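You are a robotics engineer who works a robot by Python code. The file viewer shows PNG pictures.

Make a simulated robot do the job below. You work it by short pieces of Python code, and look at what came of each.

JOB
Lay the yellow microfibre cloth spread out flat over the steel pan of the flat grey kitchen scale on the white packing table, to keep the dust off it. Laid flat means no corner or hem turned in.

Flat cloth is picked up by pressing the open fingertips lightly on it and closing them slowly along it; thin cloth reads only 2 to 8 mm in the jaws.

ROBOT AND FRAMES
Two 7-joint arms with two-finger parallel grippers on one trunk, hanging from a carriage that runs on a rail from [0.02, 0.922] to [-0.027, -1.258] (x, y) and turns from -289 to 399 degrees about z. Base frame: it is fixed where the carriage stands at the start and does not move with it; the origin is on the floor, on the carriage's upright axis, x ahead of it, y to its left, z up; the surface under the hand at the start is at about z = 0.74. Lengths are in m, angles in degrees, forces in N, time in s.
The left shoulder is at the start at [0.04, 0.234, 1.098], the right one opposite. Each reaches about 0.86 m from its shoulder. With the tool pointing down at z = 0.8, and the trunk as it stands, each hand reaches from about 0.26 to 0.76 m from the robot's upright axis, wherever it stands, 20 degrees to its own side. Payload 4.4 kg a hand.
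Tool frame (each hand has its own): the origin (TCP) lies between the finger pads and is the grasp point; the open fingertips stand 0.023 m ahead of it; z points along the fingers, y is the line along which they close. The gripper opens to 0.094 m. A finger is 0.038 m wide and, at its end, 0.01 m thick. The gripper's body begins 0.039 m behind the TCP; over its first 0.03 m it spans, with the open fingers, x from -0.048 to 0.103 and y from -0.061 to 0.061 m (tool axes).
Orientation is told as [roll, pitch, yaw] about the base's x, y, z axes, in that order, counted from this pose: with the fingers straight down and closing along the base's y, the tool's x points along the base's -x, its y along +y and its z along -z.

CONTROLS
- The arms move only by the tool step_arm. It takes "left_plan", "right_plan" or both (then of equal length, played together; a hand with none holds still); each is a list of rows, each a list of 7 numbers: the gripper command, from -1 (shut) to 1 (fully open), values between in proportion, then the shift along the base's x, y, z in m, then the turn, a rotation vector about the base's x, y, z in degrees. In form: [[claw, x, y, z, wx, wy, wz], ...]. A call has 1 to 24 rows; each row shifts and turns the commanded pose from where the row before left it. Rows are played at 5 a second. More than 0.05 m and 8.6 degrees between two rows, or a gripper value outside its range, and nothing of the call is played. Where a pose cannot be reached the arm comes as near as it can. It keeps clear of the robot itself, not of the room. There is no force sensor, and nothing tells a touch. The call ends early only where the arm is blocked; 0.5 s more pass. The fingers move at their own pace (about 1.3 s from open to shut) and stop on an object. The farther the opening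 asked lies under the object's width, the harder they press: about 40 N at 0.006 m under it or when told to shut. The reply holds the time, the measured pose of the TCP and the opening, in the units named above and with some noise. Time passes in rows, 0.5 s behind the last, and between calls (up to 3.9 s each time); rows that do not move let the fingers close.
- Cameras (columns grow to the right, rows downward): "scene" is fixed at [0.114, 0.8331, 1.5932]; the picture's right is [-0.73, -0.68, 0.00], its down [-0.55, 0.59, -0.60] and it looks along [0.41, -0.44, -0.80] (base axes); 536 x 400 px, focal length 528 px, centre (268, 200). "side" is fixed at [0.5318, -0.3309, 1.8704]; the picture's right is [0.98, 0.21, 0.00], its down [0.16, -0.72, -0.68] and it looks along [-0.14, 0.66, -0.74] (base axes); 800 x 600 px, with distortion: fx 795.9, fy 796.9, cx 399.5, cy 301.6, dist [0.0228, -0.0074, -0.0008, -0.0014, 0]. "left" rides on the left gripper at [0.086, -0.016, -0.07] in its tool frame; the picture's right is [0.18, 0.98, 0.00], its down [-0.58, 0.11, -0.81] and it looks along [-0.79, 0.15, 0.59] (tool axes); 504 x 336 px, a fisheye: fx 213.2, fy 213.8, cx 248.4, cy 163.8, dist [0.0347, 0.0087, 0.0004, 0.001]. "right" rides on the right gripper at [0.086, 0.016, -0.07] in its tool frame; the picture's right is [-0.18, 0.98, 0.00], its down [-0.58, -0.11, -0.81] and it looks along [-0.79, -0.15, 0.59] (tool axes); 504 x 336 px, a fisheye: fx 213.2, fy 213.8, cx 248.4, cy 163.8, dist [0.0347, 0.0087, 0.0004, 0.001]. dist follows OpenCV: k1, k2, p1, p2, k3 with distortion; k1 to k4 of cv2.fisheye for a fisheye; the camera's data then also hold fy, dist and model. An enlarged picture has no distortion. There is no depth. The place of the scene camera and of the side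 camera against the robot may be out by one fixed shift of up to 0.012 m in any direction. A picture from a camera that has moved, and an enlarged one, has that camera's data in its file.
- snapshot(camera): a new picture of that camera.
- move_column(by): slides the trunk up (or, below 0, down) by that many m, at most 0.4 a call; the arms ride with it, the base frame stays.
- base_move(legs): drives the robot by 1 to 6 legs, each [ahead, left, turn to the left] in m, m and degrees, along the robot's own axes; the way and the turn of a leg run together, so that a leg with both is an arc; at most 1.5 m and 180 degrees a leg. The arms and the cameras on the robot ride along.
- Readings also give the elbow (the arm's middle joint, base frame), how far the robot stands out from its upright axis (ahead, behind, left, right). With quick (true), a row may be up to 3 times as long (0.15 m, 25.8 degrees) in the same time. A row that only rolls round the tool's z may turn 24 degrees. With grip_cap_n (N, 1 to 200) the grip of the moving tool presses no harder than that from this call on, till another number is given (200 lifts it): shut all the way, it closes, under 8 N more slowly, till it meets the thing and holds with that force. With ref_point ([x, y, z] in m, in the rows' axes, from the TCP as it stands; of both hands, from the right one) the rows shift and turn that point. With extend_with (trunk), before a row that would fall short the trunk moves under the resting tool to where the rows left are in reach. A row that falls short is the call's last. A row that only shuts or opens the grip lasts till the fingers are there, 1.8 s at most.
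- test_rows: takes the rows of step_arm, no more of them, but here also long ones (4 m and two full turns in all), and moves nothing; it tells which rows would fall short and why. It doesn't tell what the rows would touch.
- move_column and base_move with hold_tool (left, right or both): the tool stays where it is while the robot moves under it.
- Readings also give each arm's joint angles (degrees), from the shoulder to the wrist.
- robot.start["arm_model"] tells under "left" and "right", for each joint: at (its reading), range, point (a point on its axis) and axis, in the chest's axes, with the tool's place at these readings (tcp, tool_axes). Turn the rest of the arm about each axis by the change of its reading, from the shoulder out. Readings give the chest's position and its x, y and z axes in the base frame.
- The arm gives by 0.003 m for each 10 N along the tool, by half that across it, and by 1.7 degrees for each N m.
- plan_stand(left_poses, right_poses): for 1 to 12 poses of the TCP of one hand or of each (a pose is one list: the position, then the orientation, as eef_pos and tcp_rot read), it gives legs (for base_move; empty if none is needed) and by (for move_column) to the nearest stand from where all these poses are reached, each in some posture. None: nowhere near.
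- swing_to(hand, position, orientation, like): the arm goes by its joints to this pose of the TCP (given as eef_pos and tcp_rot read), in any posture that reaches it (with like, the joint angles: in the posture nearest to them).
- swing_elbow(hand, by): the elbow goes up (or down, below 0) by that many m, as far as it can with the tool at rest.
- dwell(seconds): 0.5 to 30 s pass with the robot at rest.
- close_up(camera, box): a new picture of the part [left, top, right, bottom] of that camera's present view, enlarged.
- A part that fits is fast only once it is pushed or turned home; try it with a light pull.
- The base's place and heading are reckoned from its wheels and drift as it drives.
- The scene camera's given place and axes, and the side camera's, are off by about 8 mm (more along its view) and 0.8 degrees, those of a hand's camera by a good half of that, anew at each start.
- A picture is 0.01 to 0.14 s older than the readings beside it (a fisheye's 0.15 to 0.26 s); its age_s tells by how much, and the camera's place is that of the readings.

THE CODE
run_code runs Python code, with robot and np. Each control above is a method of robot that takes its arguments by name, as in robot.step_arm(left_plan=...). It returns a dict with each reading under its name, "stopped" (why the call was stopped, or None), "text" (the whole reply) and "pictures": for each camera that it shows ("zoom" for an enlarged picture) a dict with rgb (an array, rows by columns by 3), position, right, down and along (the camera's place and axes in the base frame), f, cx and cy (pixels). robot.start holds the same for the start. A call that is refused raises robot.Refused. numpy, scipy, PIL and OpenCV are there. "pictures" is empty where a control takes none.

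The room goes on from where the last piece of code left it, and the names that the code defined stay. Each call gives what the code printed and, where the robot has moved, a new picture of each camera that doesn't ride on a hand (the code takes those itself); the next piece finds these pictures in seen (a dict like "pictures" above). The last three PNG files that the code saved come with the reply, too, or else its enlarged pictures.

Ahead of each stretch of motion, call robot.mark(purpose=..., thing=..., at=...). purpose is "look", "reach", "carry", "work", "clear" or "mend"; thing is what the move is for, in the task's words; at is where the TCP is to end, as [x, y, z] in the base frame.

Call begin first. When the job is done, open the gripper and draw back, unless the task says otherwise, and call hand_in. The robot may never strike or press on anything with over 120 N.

Request:
begin()

```text
The code runs in /workdir/runs/start0.
t: 0.0
left_eef_pos: [0.3532, 0.4381, 1.0883]
left_tcp_rot: [0.0, 0.0, 0.1]
left_finger_gap: 0.094
left_joint angles: [79.4, 83.2, -50.7, 120.7, 104.5, -115.2, 40.3]
left_elbow: [0.1111, 0.6045, 1.1074]
right_eef_pos: [0.4487, 0.0168, 0.9899]
right_tcp_rot: [0.0, 0.0, 0.0]
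right_finger_gap: 0.0941
right_joint angles: [75.7, 11.0, -64.3, 103.8, 80.7, -115.2, 87.5]
right_elbow: [0.4036, -0.2806, 1.0196]
trunk travel left (down, up): [-0.315, 0.455]
robot x, y, heading: [0.0024, 0.0023, 0.0]
stands out: [0.498, 0.094, 0.677, 0.344]
chest position: [-0.0001, -0.0002, 1.0964]
chest axes: [[1.0, 0.0, 0.0], [0.0, 1.0, 0.0], [0.0, 0.0, 1.0]]
at 0 s; pictures: scene, side
```

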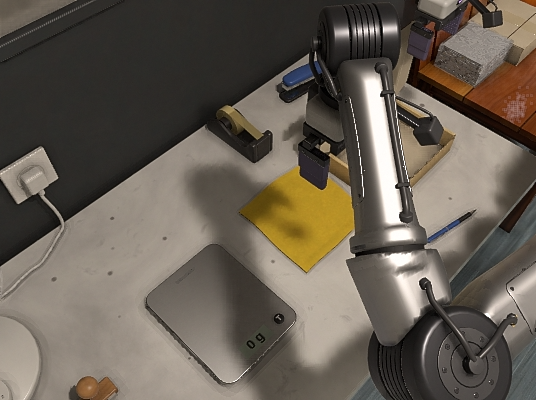

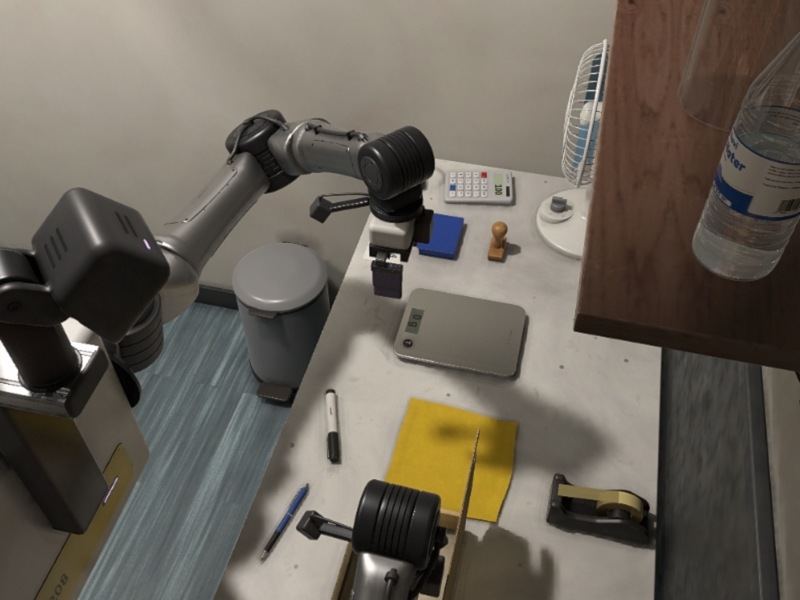

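```python
import numpy as np, cv2
from PIL import Image
print(robot.start.keys())
print({k:(v if k!='rgb' else v.shape) for k,v in robot.start['pictures']['side'].items()})
print({k:(v if k!='rgb' else v.shape) for k,v in robot.start['pictures']['scene'].items()})
print(robot.start['arm_model'])
z1=robot.close_up(camera='side',box=[340,260,600,560])
z2=robot.close_up(camera='scene',box=[120,140,400,400])
L=robot.snapshot(camera='left'); R=robot.snapshot(camera='right')
Image.fromarray(z1['pictures']['zoom']['rgb']).save('z1.png')
Image.fromarray(z2['pictures']['zoom']['rgb']).save('z2.png')
im=np.vstack([L['pictures']['left']['rgb'],R['pictures']['right']['rgb']])
Image.fromarray(im).resize((1008,1344),Image.LANCZOS).save('h.png')
print({k:(v if k!='rgb' else v.shape) for k,v in z1['pictures']['zoom'].items()})
print({k:(v if k!='rgb' else v.shape) for k,v in z2['pictures']['zoom'].items()})
print({k:(v if k!='rgb' else v.shape) for k,v in L['pictures']['left'].items()})
```

```text
dict_keys(['stopped', 'text', 't', 'left_eef_pos', 'left_tcp_rot', 'left_finger_gap', 'left_joint angles', 'left_elbow', 'right_eef_pos', 'right_tcp_rot', 'right_finger_gap', 'right_joint angles', 'right_elbow', 'trunk travel left (down, up)', 'robot x, y, heading', 'stands out', 'chest position', 'chest axes', 'pictures', 'arm_model'])
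{'position': array([ 0.5318, -0.3309,  1.8704]), 'right': array([0.9773, 0.2119, 0.    ]), 'down': array([ 0.1558, -0.7189, -0.6774]), 'along': array([-0.1435,  0.6621, -0.7356]), 'f': 795.9, 'cx': 399.5, 'cy': 301.6, 'fy': 796.9, 'dist': array([ 0.0228, -0.0074, -0.0008, -0.0014,  0.    ]), 'model': 'radial', 'age_s': 0.085, 'rgb': (600, 800, 3)}
{'position': array([0.114 , 0.8331, 1.5932]), 'right': array([-0.7333, -0.6799,  0.    ]), 'down': array([-0.5453,  0.5882, -0.5972]), 'along': array([ 0.406 , -0.4379, -0.8021]), 'f': 527.8, 'cx': 268.0, 'cy': 200.0, 'age_s': 0.058, 'rgb': (400, 536, 3)}
{'left': {'at': [79.37, 83.2, -50.65, 120.69, 104.51, -115.17, 40.3], 'range': [[-66.0, 170.0], [-23.0, 147.0], [-147.0, 147.0], [2.0, 144.0], [-164.0, 164.0], [-115.0, 115.0], [-172.0, 172.0]], 'point': [[0.04, 0.1614, 0.0], [0.04, 0.2344, 0.0], [0.0531, 0.3459, -0.0024], [0.1108, 0.6034, 0.0069], [0.1997, 0.5676, 0.0583], [0.3525, 0.438, 0.1524], [0.3525, 0.438, 0.0974]], 'axis': [[0.0, -1.0, 0.0], [0.1845, 0.0, 0.9828], [-0.1163, -0.993, 0.0218], [0.4761, -0.075, -0.8762], [-0.6902, 0.5855, -0.4252], [-0.6468, -0.7626, -0.0002], [0.0, -0.0002, 1.0]], 'slides': [False, False, False, False, False, False, False], 'tcp': [0.3525, 0.438, -0.0096], 'tool_axes': [[-1.0, 0.0, 0.0], [0.0, 1.0, 0.0002], [0.0, 0.0002, -1.0]]}, 'right': {'at': [75.68, 10.96, -64.28, 103.79, 80.7, -115.16, 87.54], 'range': [[-66.0, 170.0], [-23.0, 147.0], [-147.0, 147.0], [2.0, 144.0], [-164.0, 164.0], [-115.0, 115.0], [-172.0, 172.0]], 'point': [[0.04, -0.1614, 0.0], [0.04, -0.2343, 0.0], [0.1469, -0.2557, -0.0273], [0.4048, -0.2779, -0.0791], [0.4397, -0.1829, -0.0394], [0.4483, 0.0173, 0.0547], [0.4483, 0.0173, -0.0003]], 'axis': [[0.0, -1.0, 0.0], [-0.2474, 0.0, -0.9689], [0.9512, -0.1902, -0.2428],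 [0.1429, -0.426, 0.8934], [0.0387, 0.9043, 0.4251], [0.9991, -0.043, 0.0005], [0.0005, -0.0002, -1.0]], 'slides': [False, False, False, False, False, False, False], 'tcp': [0.4484, 0.0172, -0.1073], 'tool_axes': [[-1.0, 0.0001, -0.0005], [0.0001, 1.0, -0.0002], [0.0005, -0.0002, -1.0]]}}
{'position': array([ 0.5318, -0.3309,  1.8704]), 'right': array([0.9773, 0.2119, 0.    ]), 'down': array([ 0.1558, -0.7189, -0.6774]), 'along': array([-0.1435,  0.6621, -0.7356]), 'f': 1600.4, 'cx': 258.2, 'cy': 83.3, 'age_s': 0.085, 'rgb': (602, 800, 3)}
{'position': array([0.114 , 0.8331, 1.5932]), 'right': array([-0.7333, -0.6799,  0.    ]), 'down': array([-0.5453,  0.5882, -0.5972]), 'along': array([ 0.406 , -0.4379, -0.8021]), 'f': 812.0, 'cx': 280.3, 'cy': 92.3, 'age_s': 0.058, 'rgb': (400, 536, 3)}
{'position': array([0.2666, 0.4223, 1.1586]), 'right': array([-1.863e-01,  9.825e-01,  4.000e-04]), 'down': array([0.5811, 0.1098, 0.8063]), 'along': array([ 0.7922,  0.1504, -0.5914]), 'f': 213.2, 'cx': 248.4, 'cy': 163.8, 'fy': 213.8, 'dist': array([0.0347, 0.0087, 0.0004, 0.001 ]), 'model': 'fisheye', 'age_s': 0.219, 'rgb': (336, 504, 3)}
at 0 s; pictures: z1.png, z2.png, h.png
```

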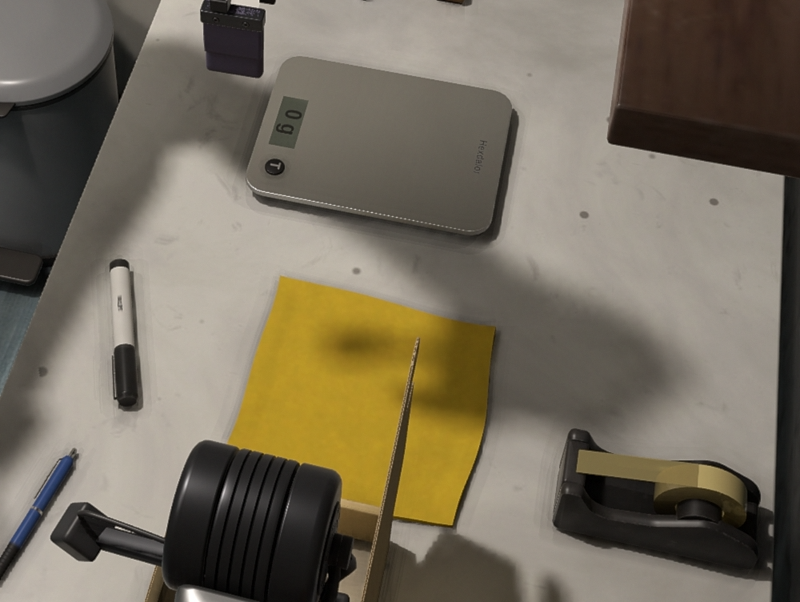

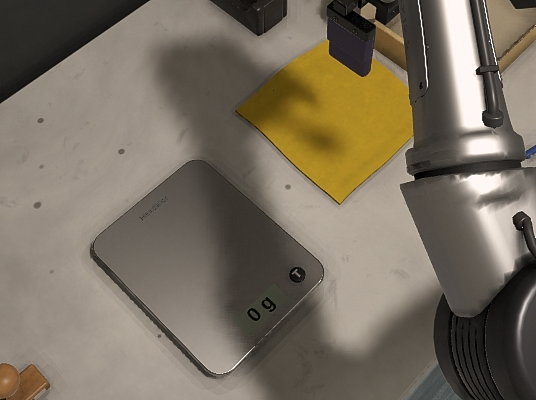

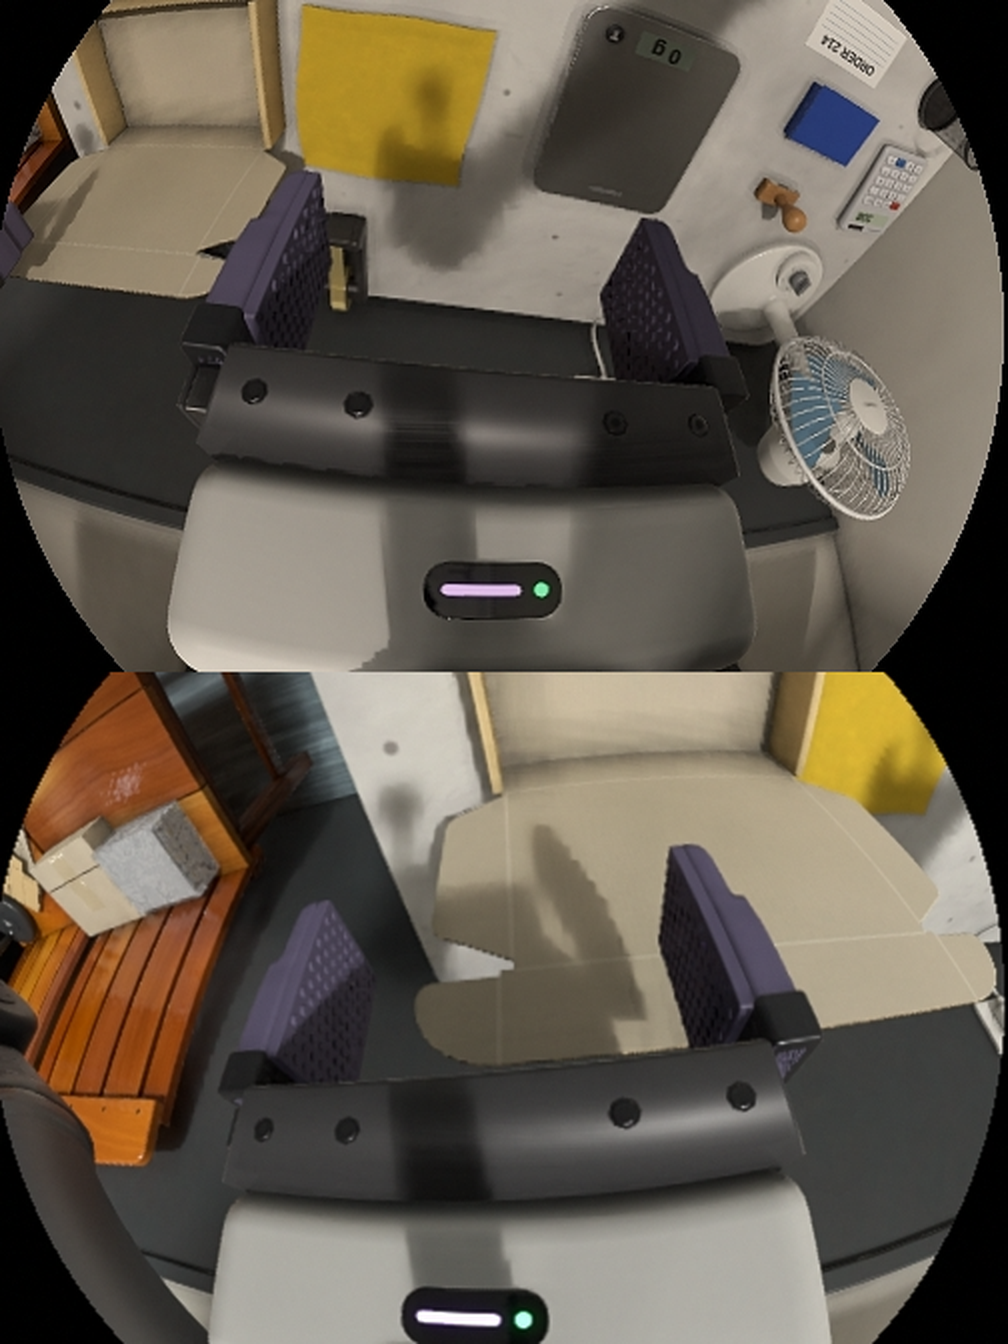

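```python
def ray(p,u,v):
    if p.get('model')=='fisheye':
        K=np.array([[p['f'],0,p['cx']],[0,p['fy'],p['cy']],[0,0,1.]])
        xd=(u-p['cx'])/p['f']; yd=(v-p['cy'])/p['fy']; td=np.hypot(xd,yd); k=p['dist']; t=td
        for _ in range(20):
            t=t-(t*(1+k[0]*t**2+k[1]*t**4+k[2]*t**6+k[3]*t**8)-td)/(1+3*k[0]*t**2+5*k[1]*t**4+7*k[2]*t**6+9*k[3]*t**8)
        s=np.sin(t)/max(td,1e-9); d=np.array([xd*s,yd*s,np.cos(t)])
    elif p.get('model')=='radial':
        K=np.array([[p['f'],0,p['cx']],[0,p['fy'],p['cy']],[0,0,1.]])
        x,y=cv2.undistortPoints(np.array([[[u,v]]],float),K,np.array(p['dist']))[0,0]; d=np.array([x,y,1])
    else:
        d=np.array([(u-p['cx'])/p['f'],(v-p['cy'])/p.get('fy',p['f']),1])
    w=d[0]*np.array(p['right'])+d[1]*np.array(p['down'])+d[2]*np.array(p['along'])
    return np.array(p['position']),w/np.linalg.norm(w)
def onz(p,u,v,z):
    o,d=ray(p,u,v); return o+d*(z-o[2])/d[2]
def tri(obs):
    A=np.zeros((3,3));b=np.zeros(3);rs=[]
    for p,u,v in obs:
        o,d=ray(p,u,v);M=np.eye(3)-np.outer(d,d);A+=M;b+=M@o;rs.append((o,M))
    X=np.linalg.solve(A,b); return X,[round(float(np.linalg.norm(M@(X-o))),4) for o,M in rs]
def proj(p,X):
    X=np.array(X,float)-p['position']; c=np.array([X@p['right'],X@p['down'],X@p['along']])
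    if p.get('model')=='fisheye':
        r=np.hypot(c[0],c[1]);t=np.arctan2(r,c[2]);k=p['dist'];td=t*(1+k[0]*t**2+k[1]*t**4+k[2]*t**6+k[3]*t**8)
        return np.array([p['cx']+p['f']*td*c[0]/r,p['cy']+p['fy']*td*c[1]/r])
    if p.get('model')=='radial':
        K=np.array([[p['f'],0,p['cx']],[0,p['fy'],p['cy']],[0,0,1.]])
        return cv2.projectPoints(c[None],np.zeros(3),np.zeros(3),K,np.array(p['dist']))[0][0,0]
    return np.array([p['cx']+p['f']*c[0]/c[2],p['cy']+p.get('fy',p['f'])*c[1]/c[2]])
def zoom(cam,box,name=None,scale=1):
    p=robot.close_up(camera=cam,box=box)['pictures']['zoom']
    if name:
        im=Image.fromarray(p['rgb'])
        if scale!=1: im=im.resize((int(im.width*scale),int(im.height*scale)),Image.LANCZOS)
        im.save(name)
    return p
np.set_printoptions(precision=4,suppress=True)
S1=z1['pictures']['zoom'];S2=z2['pictures']['zoom'];L0=L['pictures']['left'];R0=R['pictures']['right']
for n,obs in dict(
 c_nearL=[(S1,281,276),(S2,339,204),(L0,248.5,15.5)],
 c_farL=[(S1,495,327),(S2,235,111),(L0,229.5,93)],
 c_farR=[(S1,454,526),(L0,151.5,84)],
 Tbtn=[(S1,274,167),(S2,297,274),(L0,307.5,16.5)],
 spot=[(S1,356,271),(S2,288,187),(L0,253.5,46.3)],
 spot2=[(S1,584,214.5),(S2,121.5,151.5),(L0,277.5,118.5)],
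 ).items():
    print(n,tri(obs))
    if len(obs)==3: print('   ',tri(obs[:2])[0],tri(obs[1:])[0],tri(obs[::2])[0])
A=zoom('side',[380,270,540,390],'a.png')
B=zoom('scene',[135,230,305,395],'b.png',2)
C=zoom('left',[120,0,390,130],'c.png',2)
```

```text
c_nearL (array([0.3758, 0.4486, 0.7603]), [0.0079, 0.0018, 0.009])
    [0.3785 0.4523 0.762 ] [0.377  0.4433 0.7445] [0.3753 0.4461 0.7653]
c_farL (array([0.5591, 0.4374, 0.7556]), [0.0086, 0.0011, 0.0089])
    [0.5613 0.4396 0.7605] [0.5629 0.4321 0.7427] [0.5593 0.4383 0.7537]
c_farR (array([0.5505, 0.2547, 0.7581]), [0.0056, 0.0056])
Tbtn (array([0.3491, 0.5502, 0.7741]), [0.009, 0.0025, 0.0107])
    [0.3511 0.5551 0.7784] [0.3505 0.5466 0.7566] [0.3484 0.5427 0.7862]
spot (array([0.4368, 0.4702, 0.7544]), [0.0084, 0.0012, 0.0091])
    [0.4391 0.4739 0.7575] [0.4398 0.4651 0.7382] [0.4363 0.4684 0.7577]
spot2 (array([0.6223, 0.5726, 0.7483]), [0.0117, 0.0014, 0.0116])
    [0.6234 0.5753 0.7569] [0.6279 0.5684 0.733 ] [0.6233 0.5747 0.7453]
at 0 s; pictures: a.png, b.png, c.png
```

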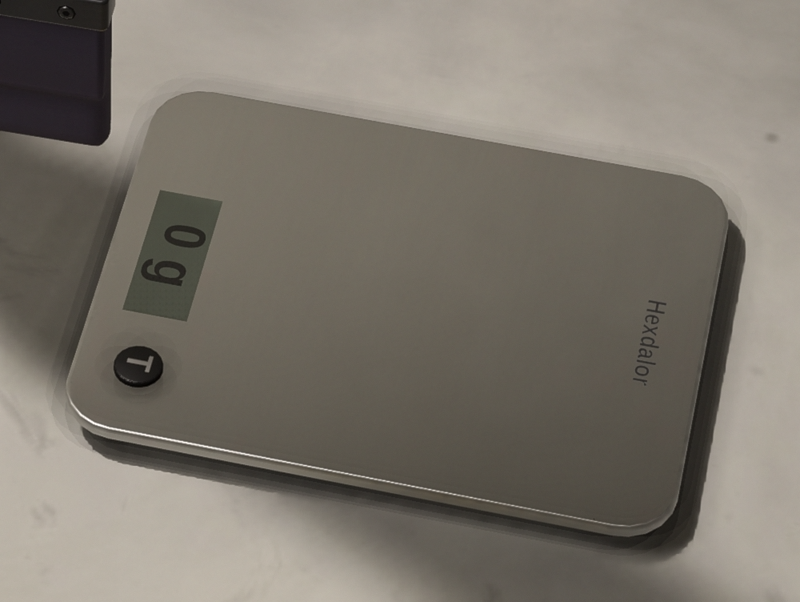

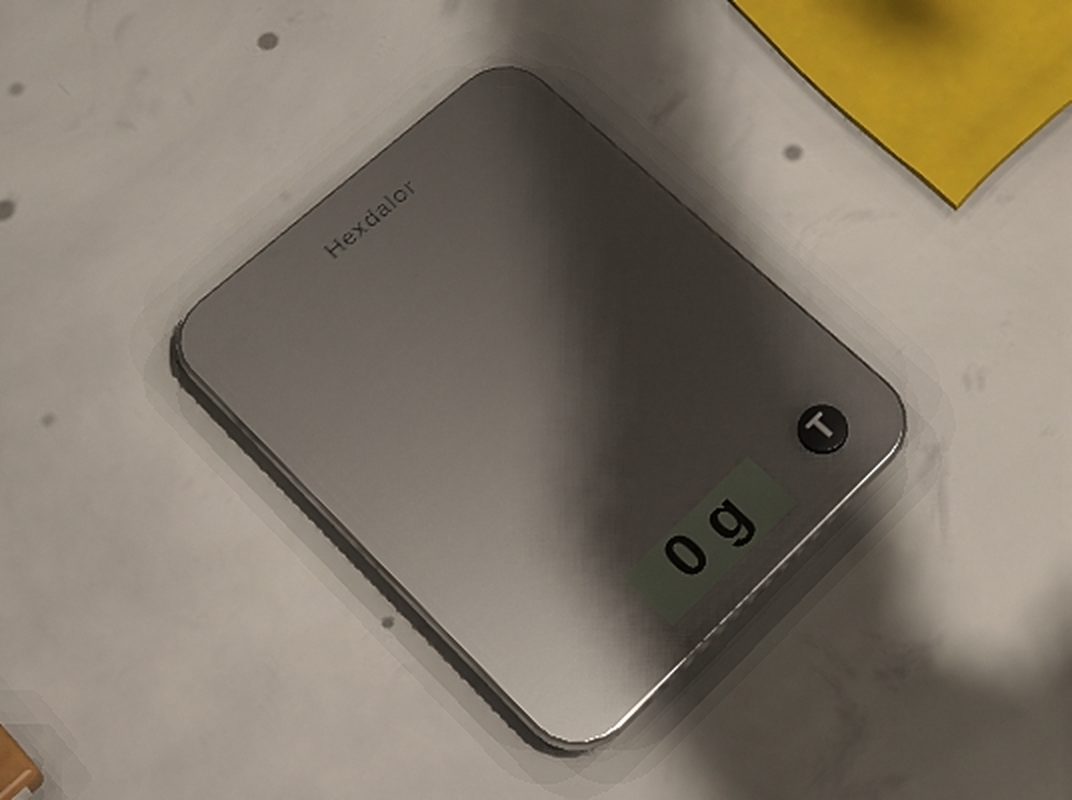

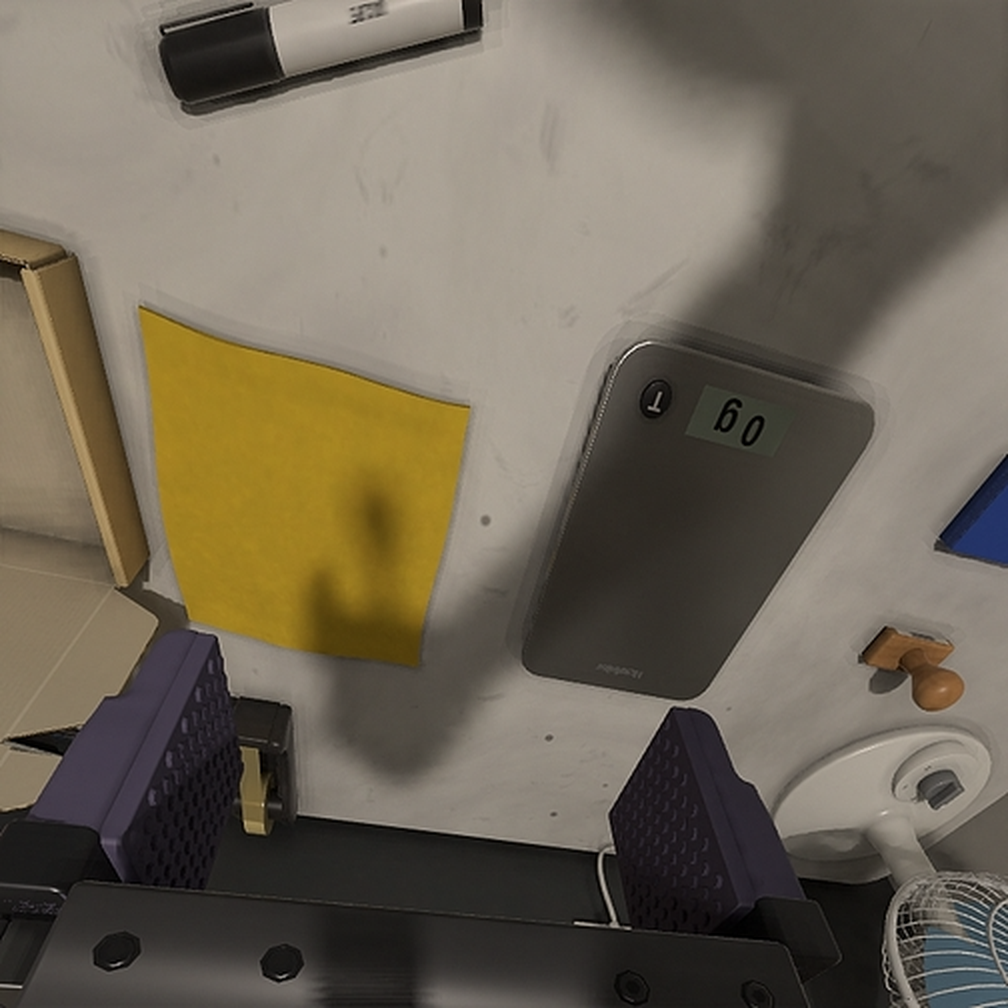

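```python
D=zoom('side',[400,0,800,400],'a.png')
E=zoom('scene',[260,0,536,220],'b.png',2)
F=zoom('right',[200,0,504,200],'c.png',2)
for p in (A,B,C,D,E,F): print({k:(v if k!='rgb' else v.shape) for k,v in p.items()})
```

```text
{'position': array([ 0.5318, -0.3309,  1.8704]), 'right': array([0.9773, 0.2119, 0.    ]), 'down': array([ 0.1558, -0.7189, -0.6774]), 'along': array([-0.1435,  0.6621, -0.7356]), 'f': 3979.3, 'cx': 97.3, 'cy': 158.9, 'age_s': 0.085, 'rgb': (602, 800, 3)}
{'position': array([0.114 , 0.8331, 1.5932]), 'right': array([-0.7333, -0.6799,  0.    ]), 'down': array([-0.5453,  0.5882, -0.5972]), 'along': array([ 0.406 , -0.4379, -0.8021]), 'f': 1279.5, 'cx': 384.4, 'cy': -72.7, 'age_s': 0.058, 'rgb': (400, 536, 3)}
{'position': array([0.2666, 0.4223, 1.1586]), 'right': array([-0.1863,  0.9825,  0.0004]), 'down': array([0.5811, 0.1098, 0.8063]), 'along': array([ 0.7922,  0.1504, -0.5914]), 'f': 279.0, 'cx': 235.2, 'cy': 428.9, 'age_s': 0.219, 'rgb': (504, 504, 3)}
{'position': array([ 0.5318, -0.3309,  1.8704]), 'right': array([0.9773, 0.2119, 0.    ]), 'down': array([ 0.1558, -0.7189, -0.6774]), 'along': array([-0.1435,  0.6621, -0.7356]), 'f': 1202.4, 'cx': 194.7, 'cy': 453.1, 'age_s': 0.085, 'rgb': (602, 800, 3)}
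{'position': array([0.114 , 0.8331, 1.5932]), 'right': array([-0.7333, -0.6799,  0.    ]), 'down': array([-0.5453,  0.5882, -0.5972]), 'along': array([ 0.406 , -0.4379, -0.8021]), 'f': 959.6, 'cx': 48.7, 'cy': 363.6, 'age_s': 0.058, 'rgb': (400, 536, 3)}
{'position': array([0.3635, 0.0319, 1.061 ]), 'right': array([ 0.1844,  0.9829, -0.0004]), 'down': array([ 0.5811, -0.1087,  0.8066]), 'along': array([ 0.7927, -0.149 , -0.5911]), 'f': 117.5, 'cx': 251.8, 'cy': 251.8, 'age_s': 0.213, 'rgb': (504, 504, 3)}
at 0 s; pictures: a.png, b.png, c.png
```

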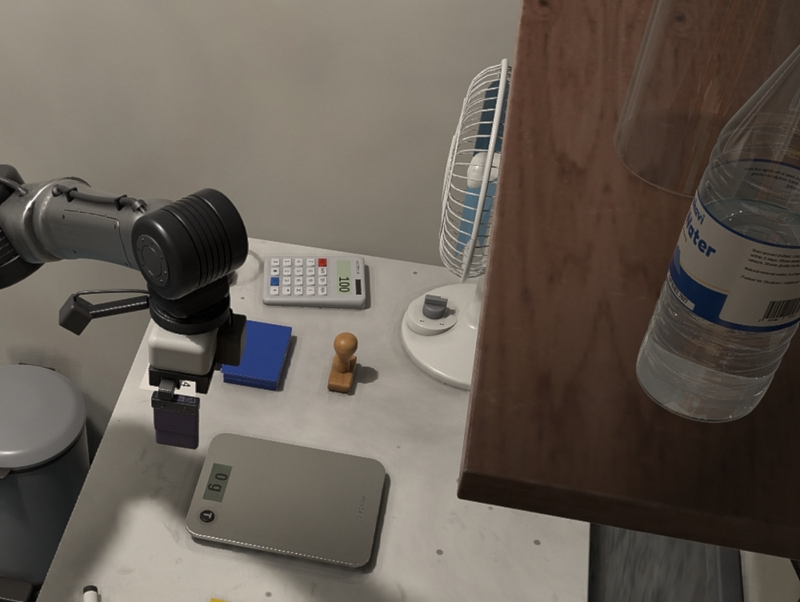

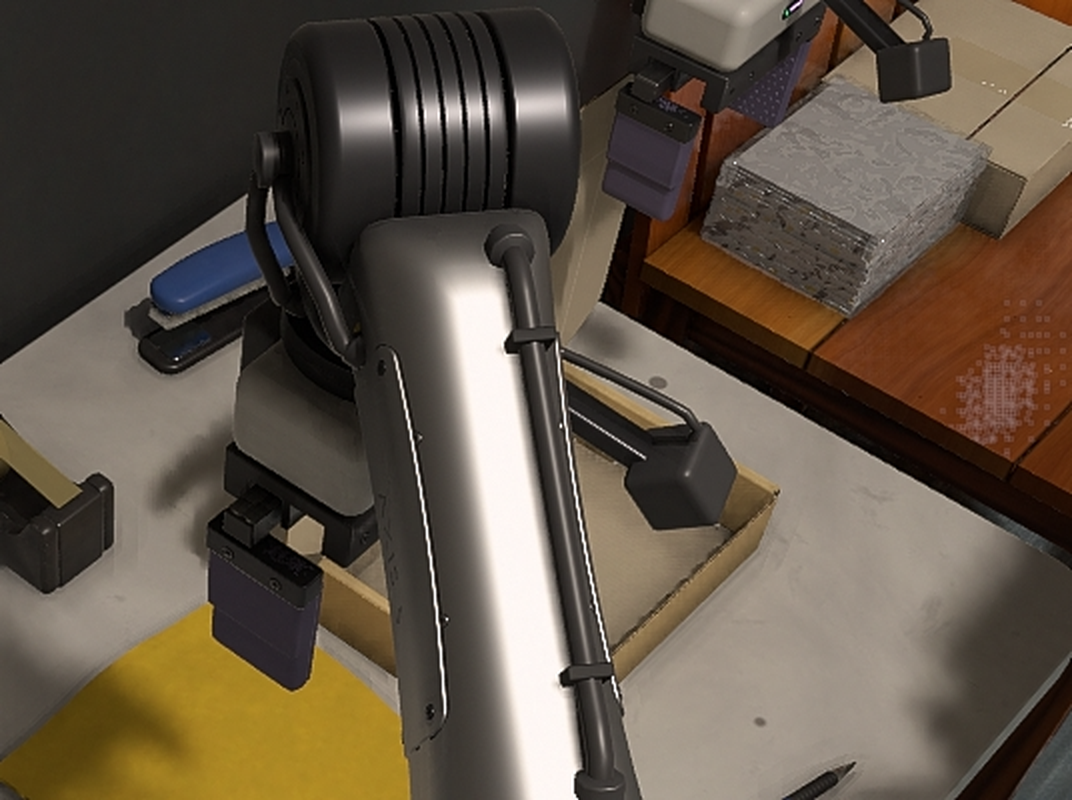

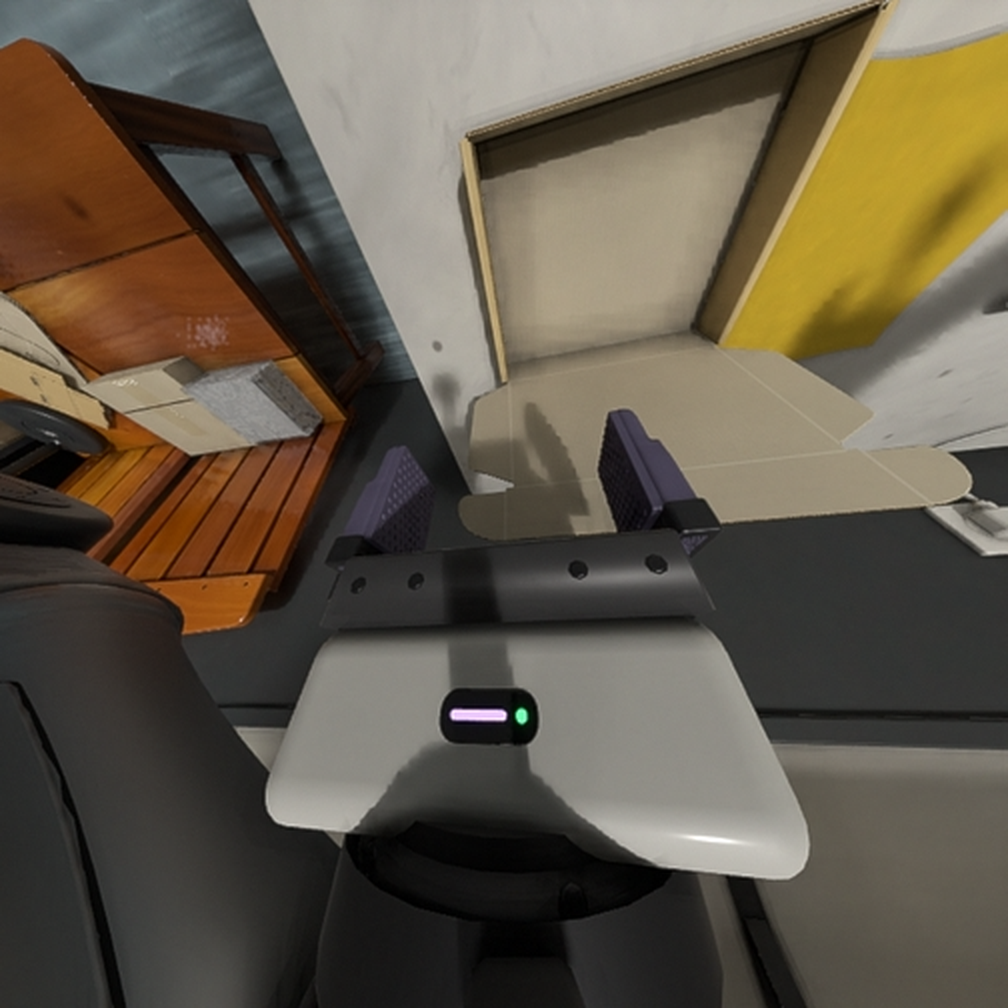

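```python
G=zoom('left',[0,100,504,336],'a.png',2)
H=zoom('left',[0,40,200,200],'b.png',2)
I=zoom('side',[400,400,580,600],'c.png')
for p in (G,H,I): print({k:(v if k!='rgb' else v.shape) for k,v in p.items()})
```

```text
{'position': array([0.2666, 0.4223, 1.1586]), 'right': array([-0.1863,  0.9825,  0.0004]), 'down': array([0.5811, 0.1098, 0.8063]), 'along': array([ 0.7922,  0.1504, -0.5914]), 'f': 117.5, 'cx': 251.8, 'cy': 251.8, 'age_s': 0.219, 'rgb': (504, 504, 3)}
{'position': array([0.2666, 0.4223, 1.1586]), 'right': array([-0.1863,  0.9825,  0.0004]), 'down': array([0.5811, 0.1098, 0.8063]), 'along': array([ 0.7922,  0.1504, -0.5914]), 'f': 207.0, 'cx': 443.6, 'cy': 443.6, 'age_s': 0.219, 'rgb': (504, 504, 3)}
{'position': array([ 0.5318, -0.3309,  1.8704]), 'right': array([0.9773, 0.2119, 0.    ]), 'down': array([ 0.1558, -0.7189, -0.6774]), 'along': array([-0.1435,  0.6621, -0.7356]), 'f': 2403.8, 'cx': 126.7, 'cy': -296.8, 'age_s': 0.085, 'rgb': (602, 800, 3)}
at 0 s; pictures: a.png, b.png, c.png
```

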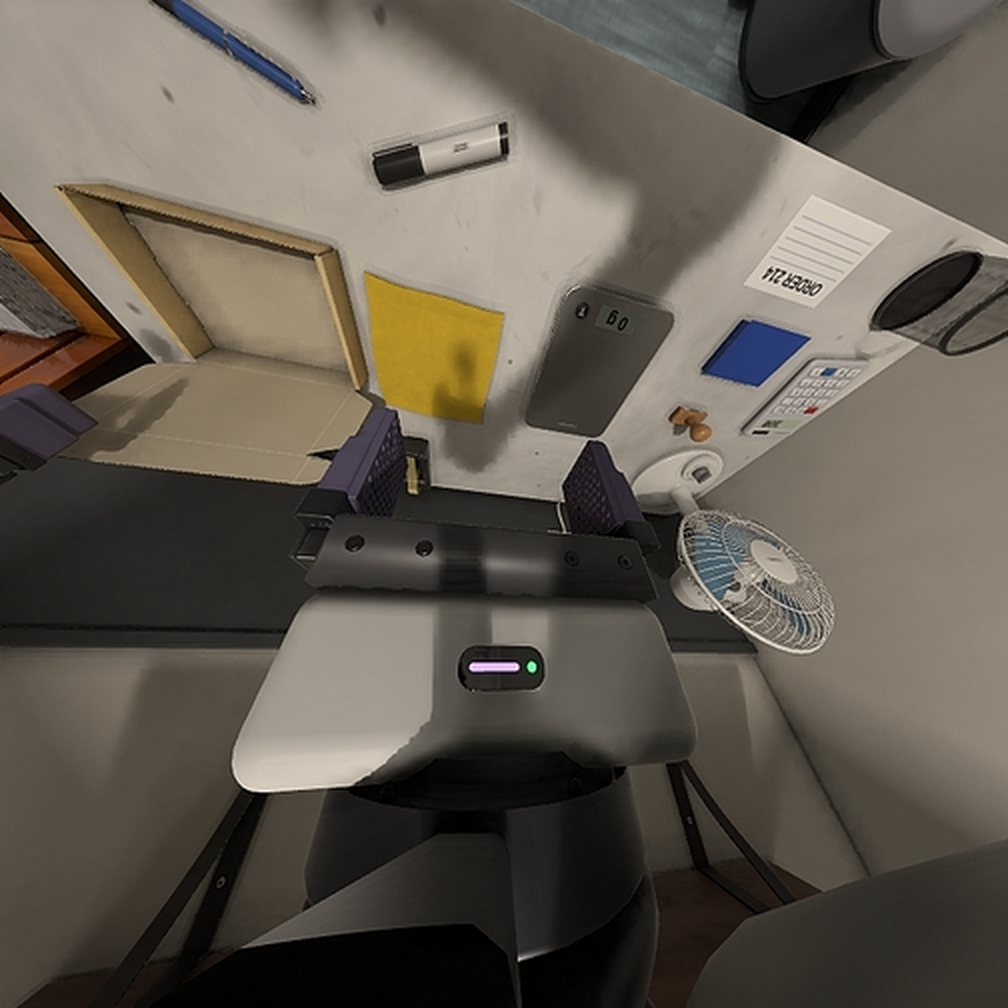

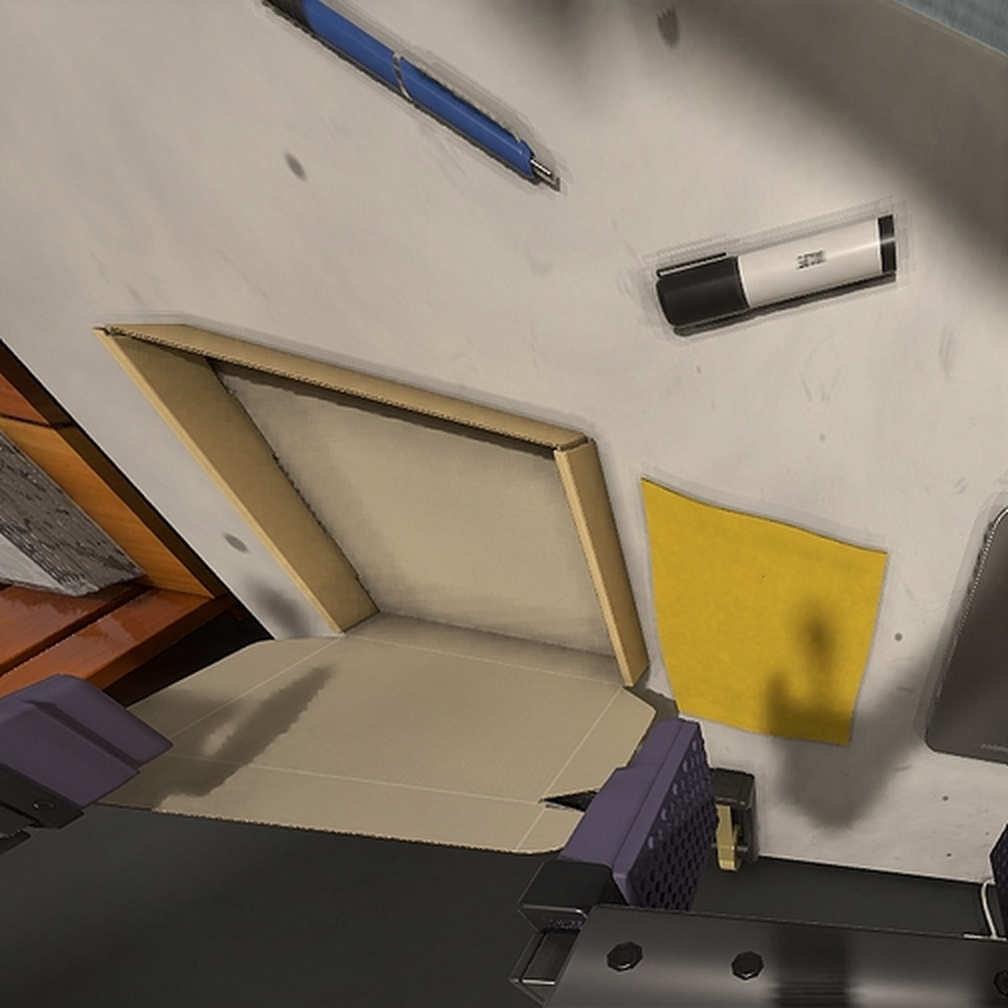

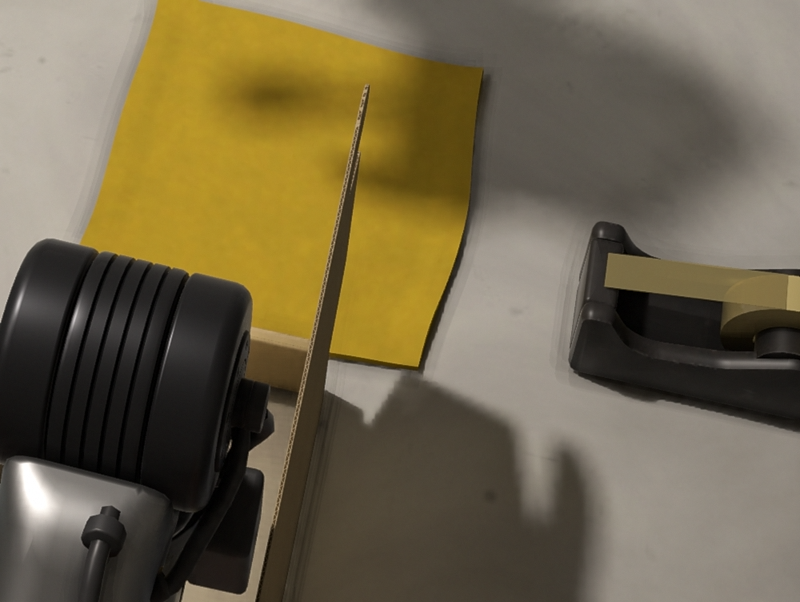

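```python
from scipy.optimize import least_squares
from scipy.spatial.transform import Rotation as Rot
def s2(u,v): return ((u+.5)/2-.5,(v+.5)/2-.5)
pics=dict(S1=(S1,'side',1),S2=(S2,'scene',1),A=(A,'side',1),B=(B,'scene',2),C=(C,'left',2),D=(D,'side',1),E=(E,'scene',2),F=(F,'right',2),H=(H,'left',2),I=(I,'side',1),G=(G,'left',2))
obs=dict(
 nearR=[('H',641,478),('C',139,306)],
 nearL=[('H',887,552),('C',470,406),('B',957,209),('S1',281,276)],
 farL=[('H',849,745),('C',419,667),('S2',235,111),('I',483,68)],
 farR=[('I',419,367),('F',872,346),('C',189,622)],
 sp1=[('H',898,637),('C',485,520),('B',793,152),('S1',356,271)],
 sp2=[('H',945,798),('C',549,737),('B',267,41),('S1',584,214.5)],
 sp3=[('H',294,165),('E',759,721)],
 sp4=[('H',235,543),('F',437,346),('E',658,382)],
 sp5=[('C',553,814),('S1',713,202),('S2',40.5,120.5)],
 T=[('C',656,400),('B',822,428),('A',138,366)],
 d1=[('C',704,384),('B',795,498),('A',123,309)],
 d2=[('C',797,401),('B',676,626),('A',160,190)],
 d3=[('C',771,457),('B',630,583),('A',222,201)],
 d4=[('C',686,436),('B',749,457),('A',187,321)],
 boxNR=[('H',95,330),('F',462,140),('E',779,490)],
 hingeL=[('H',627,686),('F',718,346)],
 hingeR=[('H',341,633),('F',503,382)],
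 notchL=[('H',543,800),('F',841,442)],
)
tablepts=['sp1','sp2','sp3','sp4','sp5']; clothpts=['nearR','nearL','farL','farR']
known=[((0.3532,0.3811,1.0653),'S1',234.5,74),((0.3532,0.4951,1.0653),'E',253,667),((0.4487,0.0738,0.9669),'E',634,205)]
cams=['side','scene','left','right']
def corr(p,c):
    q=dict(p);Rr=Rot.from_rotvec(c[3:]).as_matrix()
    q['position']=p['position']+c[:3]
    for k in('right','down','along'): q[k]=Rr@p[k]
    return q
def uv(n,u,v): return s2(u,v) if pics[n][2]==2 else (u,v)
names=list(obs)
X0=[]
for n in names:
    if n in tablepts+clothpts: k,u,v=obs[n][0]; X0.append(onz(pics[k][0],*uv(k,u,v),0.742))
    else: X0.append(tri([(pics[k][0],*uv(k,u,v)) for k,u,v in obs[n]])[0])
def res(x):
    cc={c:x[6*i:6*i+6] for i,c in enumerate(cams)};zt=x[24];P=x[25:].reshape(-1,3);r=[]
    for c in cams:
        sp,sr=(0.009,0.008) if c in('side','scene') else (0.003,0.005)
        r+=list(cc[c][:3]/sp)+list(cc[c][3:]/sr)
    for n,X in zip(names,P):
        for k,u,v in obs[n]:
            p,c,_=pics[k];r+=list((proj(corr(p,cc[c]),X)-uv(k,u,v))/0.8)
        if n in tablepts:r.append((X[2]-zt)/0.0003)
        if n in clothpts:r.append((X[2]-zt-0.002)/0.001)
    for X,k,u,v in known:
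        p,c,_=pics[k];r+=list((proj(corr(p,cc[c]),X)-uv(k,u,v))/2.5)
    return np.array(r)
sol=least_squares(res,np.r_[np.zeros(24),0.742,np.ravel(X0)])
x=sol.x;cov=np.linalg.inv(sol.jac.T@sol.jac)
CC={c:x[6*i:6*i+6] for i,c in enumerate(cams)}
print('cost',sol.cost,len(sol.fun),'zt',x[24],np.sqrt(cov[24,24]))
for c in cams:print(c,CC[c][:3],np.degrees(CC[c][3:]))
PT=dict(zip(names,x[25:].reshape(-1,3)))
for n in names:print(n,PT[n])
print(np.round(sol.fun[24:],1))
```

```text
cost 852.3449238868966 145 zt 0.7766382801078291 0.002442000767001188
side [-0.008   0.0708 -0.0757] [-0.3005 -0.044   1.6692]
scene [ 0.0044  0.0026 -0.0467] [-2.4357  0.1628  0.4948]
left [-0.0014  0.0117  0.0122] [-1.1953  0.2514  0.5369]
right [ 0.0231 -0.0233 -0.0258] [-2.6812  0.522  -2.9555]
nearR [0.3581 0.2723 0.7786]
nearL [0.365  0.4457 0.7789]
farL [0.5344 0.4384 0.7814]
farR [0.5289 0.2697 0.7854]
sp1 [0.4216 0.4669 0.7766]
sp2 [0.5884 0.5651 0.7766]
sp3 [0.276  0.1336 0.7767]
sp4 [ 0.4651 -0.0627  0.7758]
sp5 [0.6878 0.6024 0.7766]
T [0.3385 0.5426 0.7905]
d1 [0.328  0.5656 0.7898]
d2 [0.3269 0.6211 0.7881]
d3 [0.3486 0.6213 0.7881]
d4 [0.3494 0.5659 0.7895]
boxNR [ 0.3594 -0.0292  0.7752]
hingeL [0.5412 0.1966 0.7369]
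hingeR [ 0.5249 -0.0368  0.7593]
notchL [0.5408 0.1959 0.905 ]
[  0.2  -0.   -0.1   0.    0.    0.    0.8   0.    1.   -1.4  -0.2  -2.9
   0.7   0.2   0.5  -0.4   0.5  -1.2  -0.8   1.2   0.3   0.9   2.7  -0.1
  -2.8 -11.7  -6.8   3.5  -0.9   6.8   0.2   0.    0.1   0.3   0.1  -0.2
  -0.3  -0.1  -0.1   1.2   0.2   1.1   0.6   1.2  -0.1   0.8  -0.1  -0.2
  -1.8   1.3  -0.6   2.6   0.2  -9.2   1.9  17.4  -1.1  -0.6  -4.7  -2.8
   1.7   0.1   0.5   0.2   0.9   0.    0.   -0.4  -0.4   0.9   0.4   0.6
  -0.2   0.3   0.9   2.2   1.    0.9  -0.1   0.8   4.3   0.7   0.8  -1.
   0.5   1.7  -2.   -2.1  -1.8  -0.6   0.5  -0.7  -1.8  -0.4  -0.2   0.3
  -0.3   1.4   5.2  -5.7  -4.3   0.5   0.1   0.1  -1.4   0.4   1.4   0.3
  -3.5   1.6   4.4   1.6  -8.5   0.6   6.9   2.2   4.3  -2.   -0.8  -0.1
   3.9]
at 0 s; pictures: none, as the robot has not moved
```

```python
obs['farR']=[('I',419,367),('C',189,622)]
obs['farL']=[('H',849,745),('C',419,667),('S2',235,111),('I',483,68),('F',872,346)]
def runfit():
    global x,CC,PT,sol
    sol=least_squares(res,np.r_[np.zeros(24),0.742,np.ravel(X0)],loss='soft_l1',f_scale=1.5)
    x=sol.x;cov=np.linalg.inv(sol.jac.T@sol.jac)
    CC={c:x[6*i:6*i+6] for i,c in enumerate(cams)}
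    print('cost',sol.cost,len(sol.fun),'zt',x[24],np.sqrt(cov[24,24]))
    for c in cams:print(c,CC[c][:3],np.degrees(CC[c][3:]))
    PT=dict(zip(names,x[25:].reshape(-1,3)))
    for n in names:
        print(n,PT[n],[(k,np.round(proj(corr(pics[k][0],CC[pics[k][1]]),PT[n])-uv(k,u,v),1).tolist()) for k,u,v in obs[n]])
    print(sol.fun[-6:]*2.5)
runfit()
```

```text
cost 30.233088276733795 145 zt 0.7392373038553968 0.0030422596728257333
side [-0.0006  0.     -0.0055] [-0.4584 -0.1006  0.4952]
scene [-0.0045  0.0005 -0.0029] [0.2481 0.0658 0.0761]
left [-0.0022  0.0035  0.0038] [ 0.4302 -0.0759 -0.163 ]
right [ 0.0029  0.0003 -0.0016] [-0.0257  0.03   -0.2017]
nearR [0.3636 0.2645 0.7412] [('H', [0.1, -0.0]), ('C', [-0.1, 0.0])]
nearL [0.3741 0.4489 0.7416] [('H', [-0.0, 0.3]), ('C', [-0.1, 0.4]), ('B', [-0.4, 0.2]), ('S1', [-1.1, 0.3])]
farL [0.5597 0.4383 0.7425] [('H', [0.1, 0.0]), ('C', [-0.0, -0.5]), ('S2', [-0.8, 0.3]), ('I', [-0.1, 0.2]), ('F', [-0.4, -0.2])]
farR [0.5504 0.2531 0.7422] [('I', [0.1, 0.2]), ('C', [0.7, -0.8])]
sp1 [0.4362 0.471  0.7392] [('H', [-0.0, 0.1]), ('C', [-0.1, 0.3]), ('B', [0.4, -0.1]), ('S1', [0.1, -0.6])]
sp2 [0.6216 0.5748 0.7392] [('H', [0.3, 0.3]), ('C', [-0.0, 0.7]), ('B', [0.2, -0.1]), ('S1', [-0.2, -0.1])]
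sp3 [0.2737 0.1234 0.7392] [('H', [-0.2, 0.2]), ('E', [0.2, 0.4])]
sp4 [ 0.4639 -0.0674  0.7392] [('H', [-0.3, 0.2]), ('F', [0.5, -0.4]), ('E', [-0.1, -0.2])]
sp5 [0.7324 0.614  0.7392] [('C', [0.2, 0.2]), ('S1', [-0.1, -0.1]), ('S2', [0.0, -0.3])]
T [0.3468 0.5529 0.758 ] [('C', [-0.4, -0.5]), ('B', [1.2, 0.4]), ('A', [0.7, -0.2])]
d1 [0.3357 0.5775 0.7582] [('C', [0.1, 0.5]), ('B', [2.4, 0.5]), ('A', [0.5, -0.1])]
d2 [0.3362 0.6377 0.7572] [('C', [0.3, 4.1]), ('B', [-0.0, 0.1]), ('A', [-0.4, 0.2])]
d3 [0.3598 0.638  0.7564] [('C', [1.0, -1.0]), ('B', [-2.6, -1.1]), ('A', [-0.4, 0.3])]
d4 [0.3593 0.578  0.7571] [('C', [-0.8, -1.3]), ('B', [-0.2, -0.1]), ('A', [0.1, -0.2])]
boxNR [0.3452 0.0087 0.7842] [('H', [0.0, -0.3]), ('F', [0.0, 0.1]), ('E', [-0.4, -0.2])]
hingeL [0.5038 0.2287 0.7856] [('H', [-0.0, 0.2]), ('F', [-0.1, -0.3])]
hingeR [0.501  0.0047 0.7806] [('H', [-0.0, 0.1]), ('F', [-0.1, -0.2])]
notchL [0.5035 0.2257 0.9386] [('H', [0.1, -0.6]), ('F', [0.1, 0.5])]
[-1.0171 -0.8968 -1.3156  0.0109 -0.4167  0.3633]
at 0 s; pictures: none, as the robot has not moved
```

```python
def projN(p,X):
    X=X-p['position'];c=np.stack([X@p['right'],X@p['down'],X@p['along']],-1)
    if p.get('model')=='fisheye':
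        r=np.hypot(c[...,0],c[...,1]);t=np.arctan2(r,c[...,2]);k=p['dist'];td=t*(1+k[0]*t**2+k[1]*t**4+k[2]*t**6+k[3]*t**8)
        return p['cx']+p['f']*td*c[...,0]/r,p['cy']+p['fy']*td*c[...,1]/r
    if p.get('model')=='radial':
        K=np.array([[p['f'],0,p['cx']],[0,p['fy'],p['cy']],[0,0,1.]])
        q=cv2.projectPoints(c.reshape(-1,3),np.zeros(3),np.zeros(3),K,np.array(p['dist']))[0].reshape(c.shape[:-1]+(2,));return q[...,0],q[...,1]
    return p['cx']+p['f']*c[...,0]/c[...,2],p['cy']+p.get('fy',p['f'])*c[...,1]/c[...,2]
def topdown(p,z,xr=(0.28,0.62),yr=(0.22,0.76),res=0.0005,grid=True):
    xs=np.arange(xr[1],xr[0],-res);ys=np.arange(yr[1],yr[0],-res)
    Y,X=np.meshgrid(ys,xs);u,v=projN(p,np.stack([X,Y,np.full_like(X,z)],-1))
    im=cv2.remap(np.ascontiguousarray(p['rgb']),u.astype('f4'),v.astype('f4'),cv2.INTER_CUBIC)
    if grid:
        ov=im.copy()
        for gx in np.arange(np.ceil(xr[0]/.05)*.05,xr[1],.05):
            r=int(round((xr[1]-gx)/res));cv2.line(ov,(0,r),(im.shape[1],r),(0,255,255),1);cv2.putText(im,'%.2f'%gx,(2,r-2),0,.45,(255,0,0),1);cv2.putText(ov,'%.2f'%gx,(2,r-2),0,.45,(255,0,0),1)
        for gy in np.arange(np.ceil(yr[0]/.05)*.05,yr[1],.05):
            c=int(round((yr[1]-gy)/res));cv2.line(ov,(c,0),(c,im.shape[0]),(0,255,255),1);cv2.putText(im,'%.2f'%gy,(c+2,12),0,.45,(255,0,0),1);cv2.putText(ov,'%.2f'%gy,(c+2,12),0,.45,(255,0,0),1)
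        im=cv2.addWeighted(im,.7,ov,.3,0)
    return im
Image.fromarray(topdown(corr(S1,CC['side']),0.757)).save('a.png')
Image.fromarray(topdown(corr(C,CC['left']),0.7415)).save('b.png')
Image.fromarray(topdown(corr(S2,CC['scene']),0.757)).save('c.png')
# lid extents on plane x=0.503
def onx(p,u,v,xx):
    o,d=ray(p,u,v);return o+d*(xx-o[0])/d[0]
Fc=corr(F,CC['right'])
for u,v in [(972,475),(945,503),(874,412),(780,352),(460,515),(500,538)]:print('lid',onx(Fc,*s2(u,v),0.503))
Dc=corr(D,CC['side']);Gc=corr(G,CC['left'])
print('fan hub',tri([(Dc,478,170),(Gc,*s2(772,562))]))
print('stamp top',tri([(Dc,345,343),(Gc,*s2(700,432))]))
for z in(1.3,1.4,1.5):print('shelf corner',onz(Dc,458,497,z),onz(Dc,522,0,z))
```

```text
lid [0.503  0.2592 0.9728]
lid [0.503  0.2346 0.988 ]
lid [0.503  0.2606 0.915 ]
lid [0.503  0.2625 0.8201]
lid [ 0.503  -0.0274  0.9628]
lid [0.503  0.0032 0.985 ]
fan hub (array([0.5933, 1.0023, 0.9866]), [0.0076, 0.0076])
stamp top (array([0.4672, 0.84  , 0.7993]), [0.002, 0.002])
shelf corner [0.5841 0.1685 1.3   ] [0.5962 0.8118 1.3   ]
shelf corner [0.5747 0.0801 1.4   ] [0.5847 0.6095 1.4   ]
shelf corner [ 0.5654 -0.0083  1.5   ] [0.5732 0.4073 1.5   ]
at 0 s; pictures: a.png, b.png, c.png
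```

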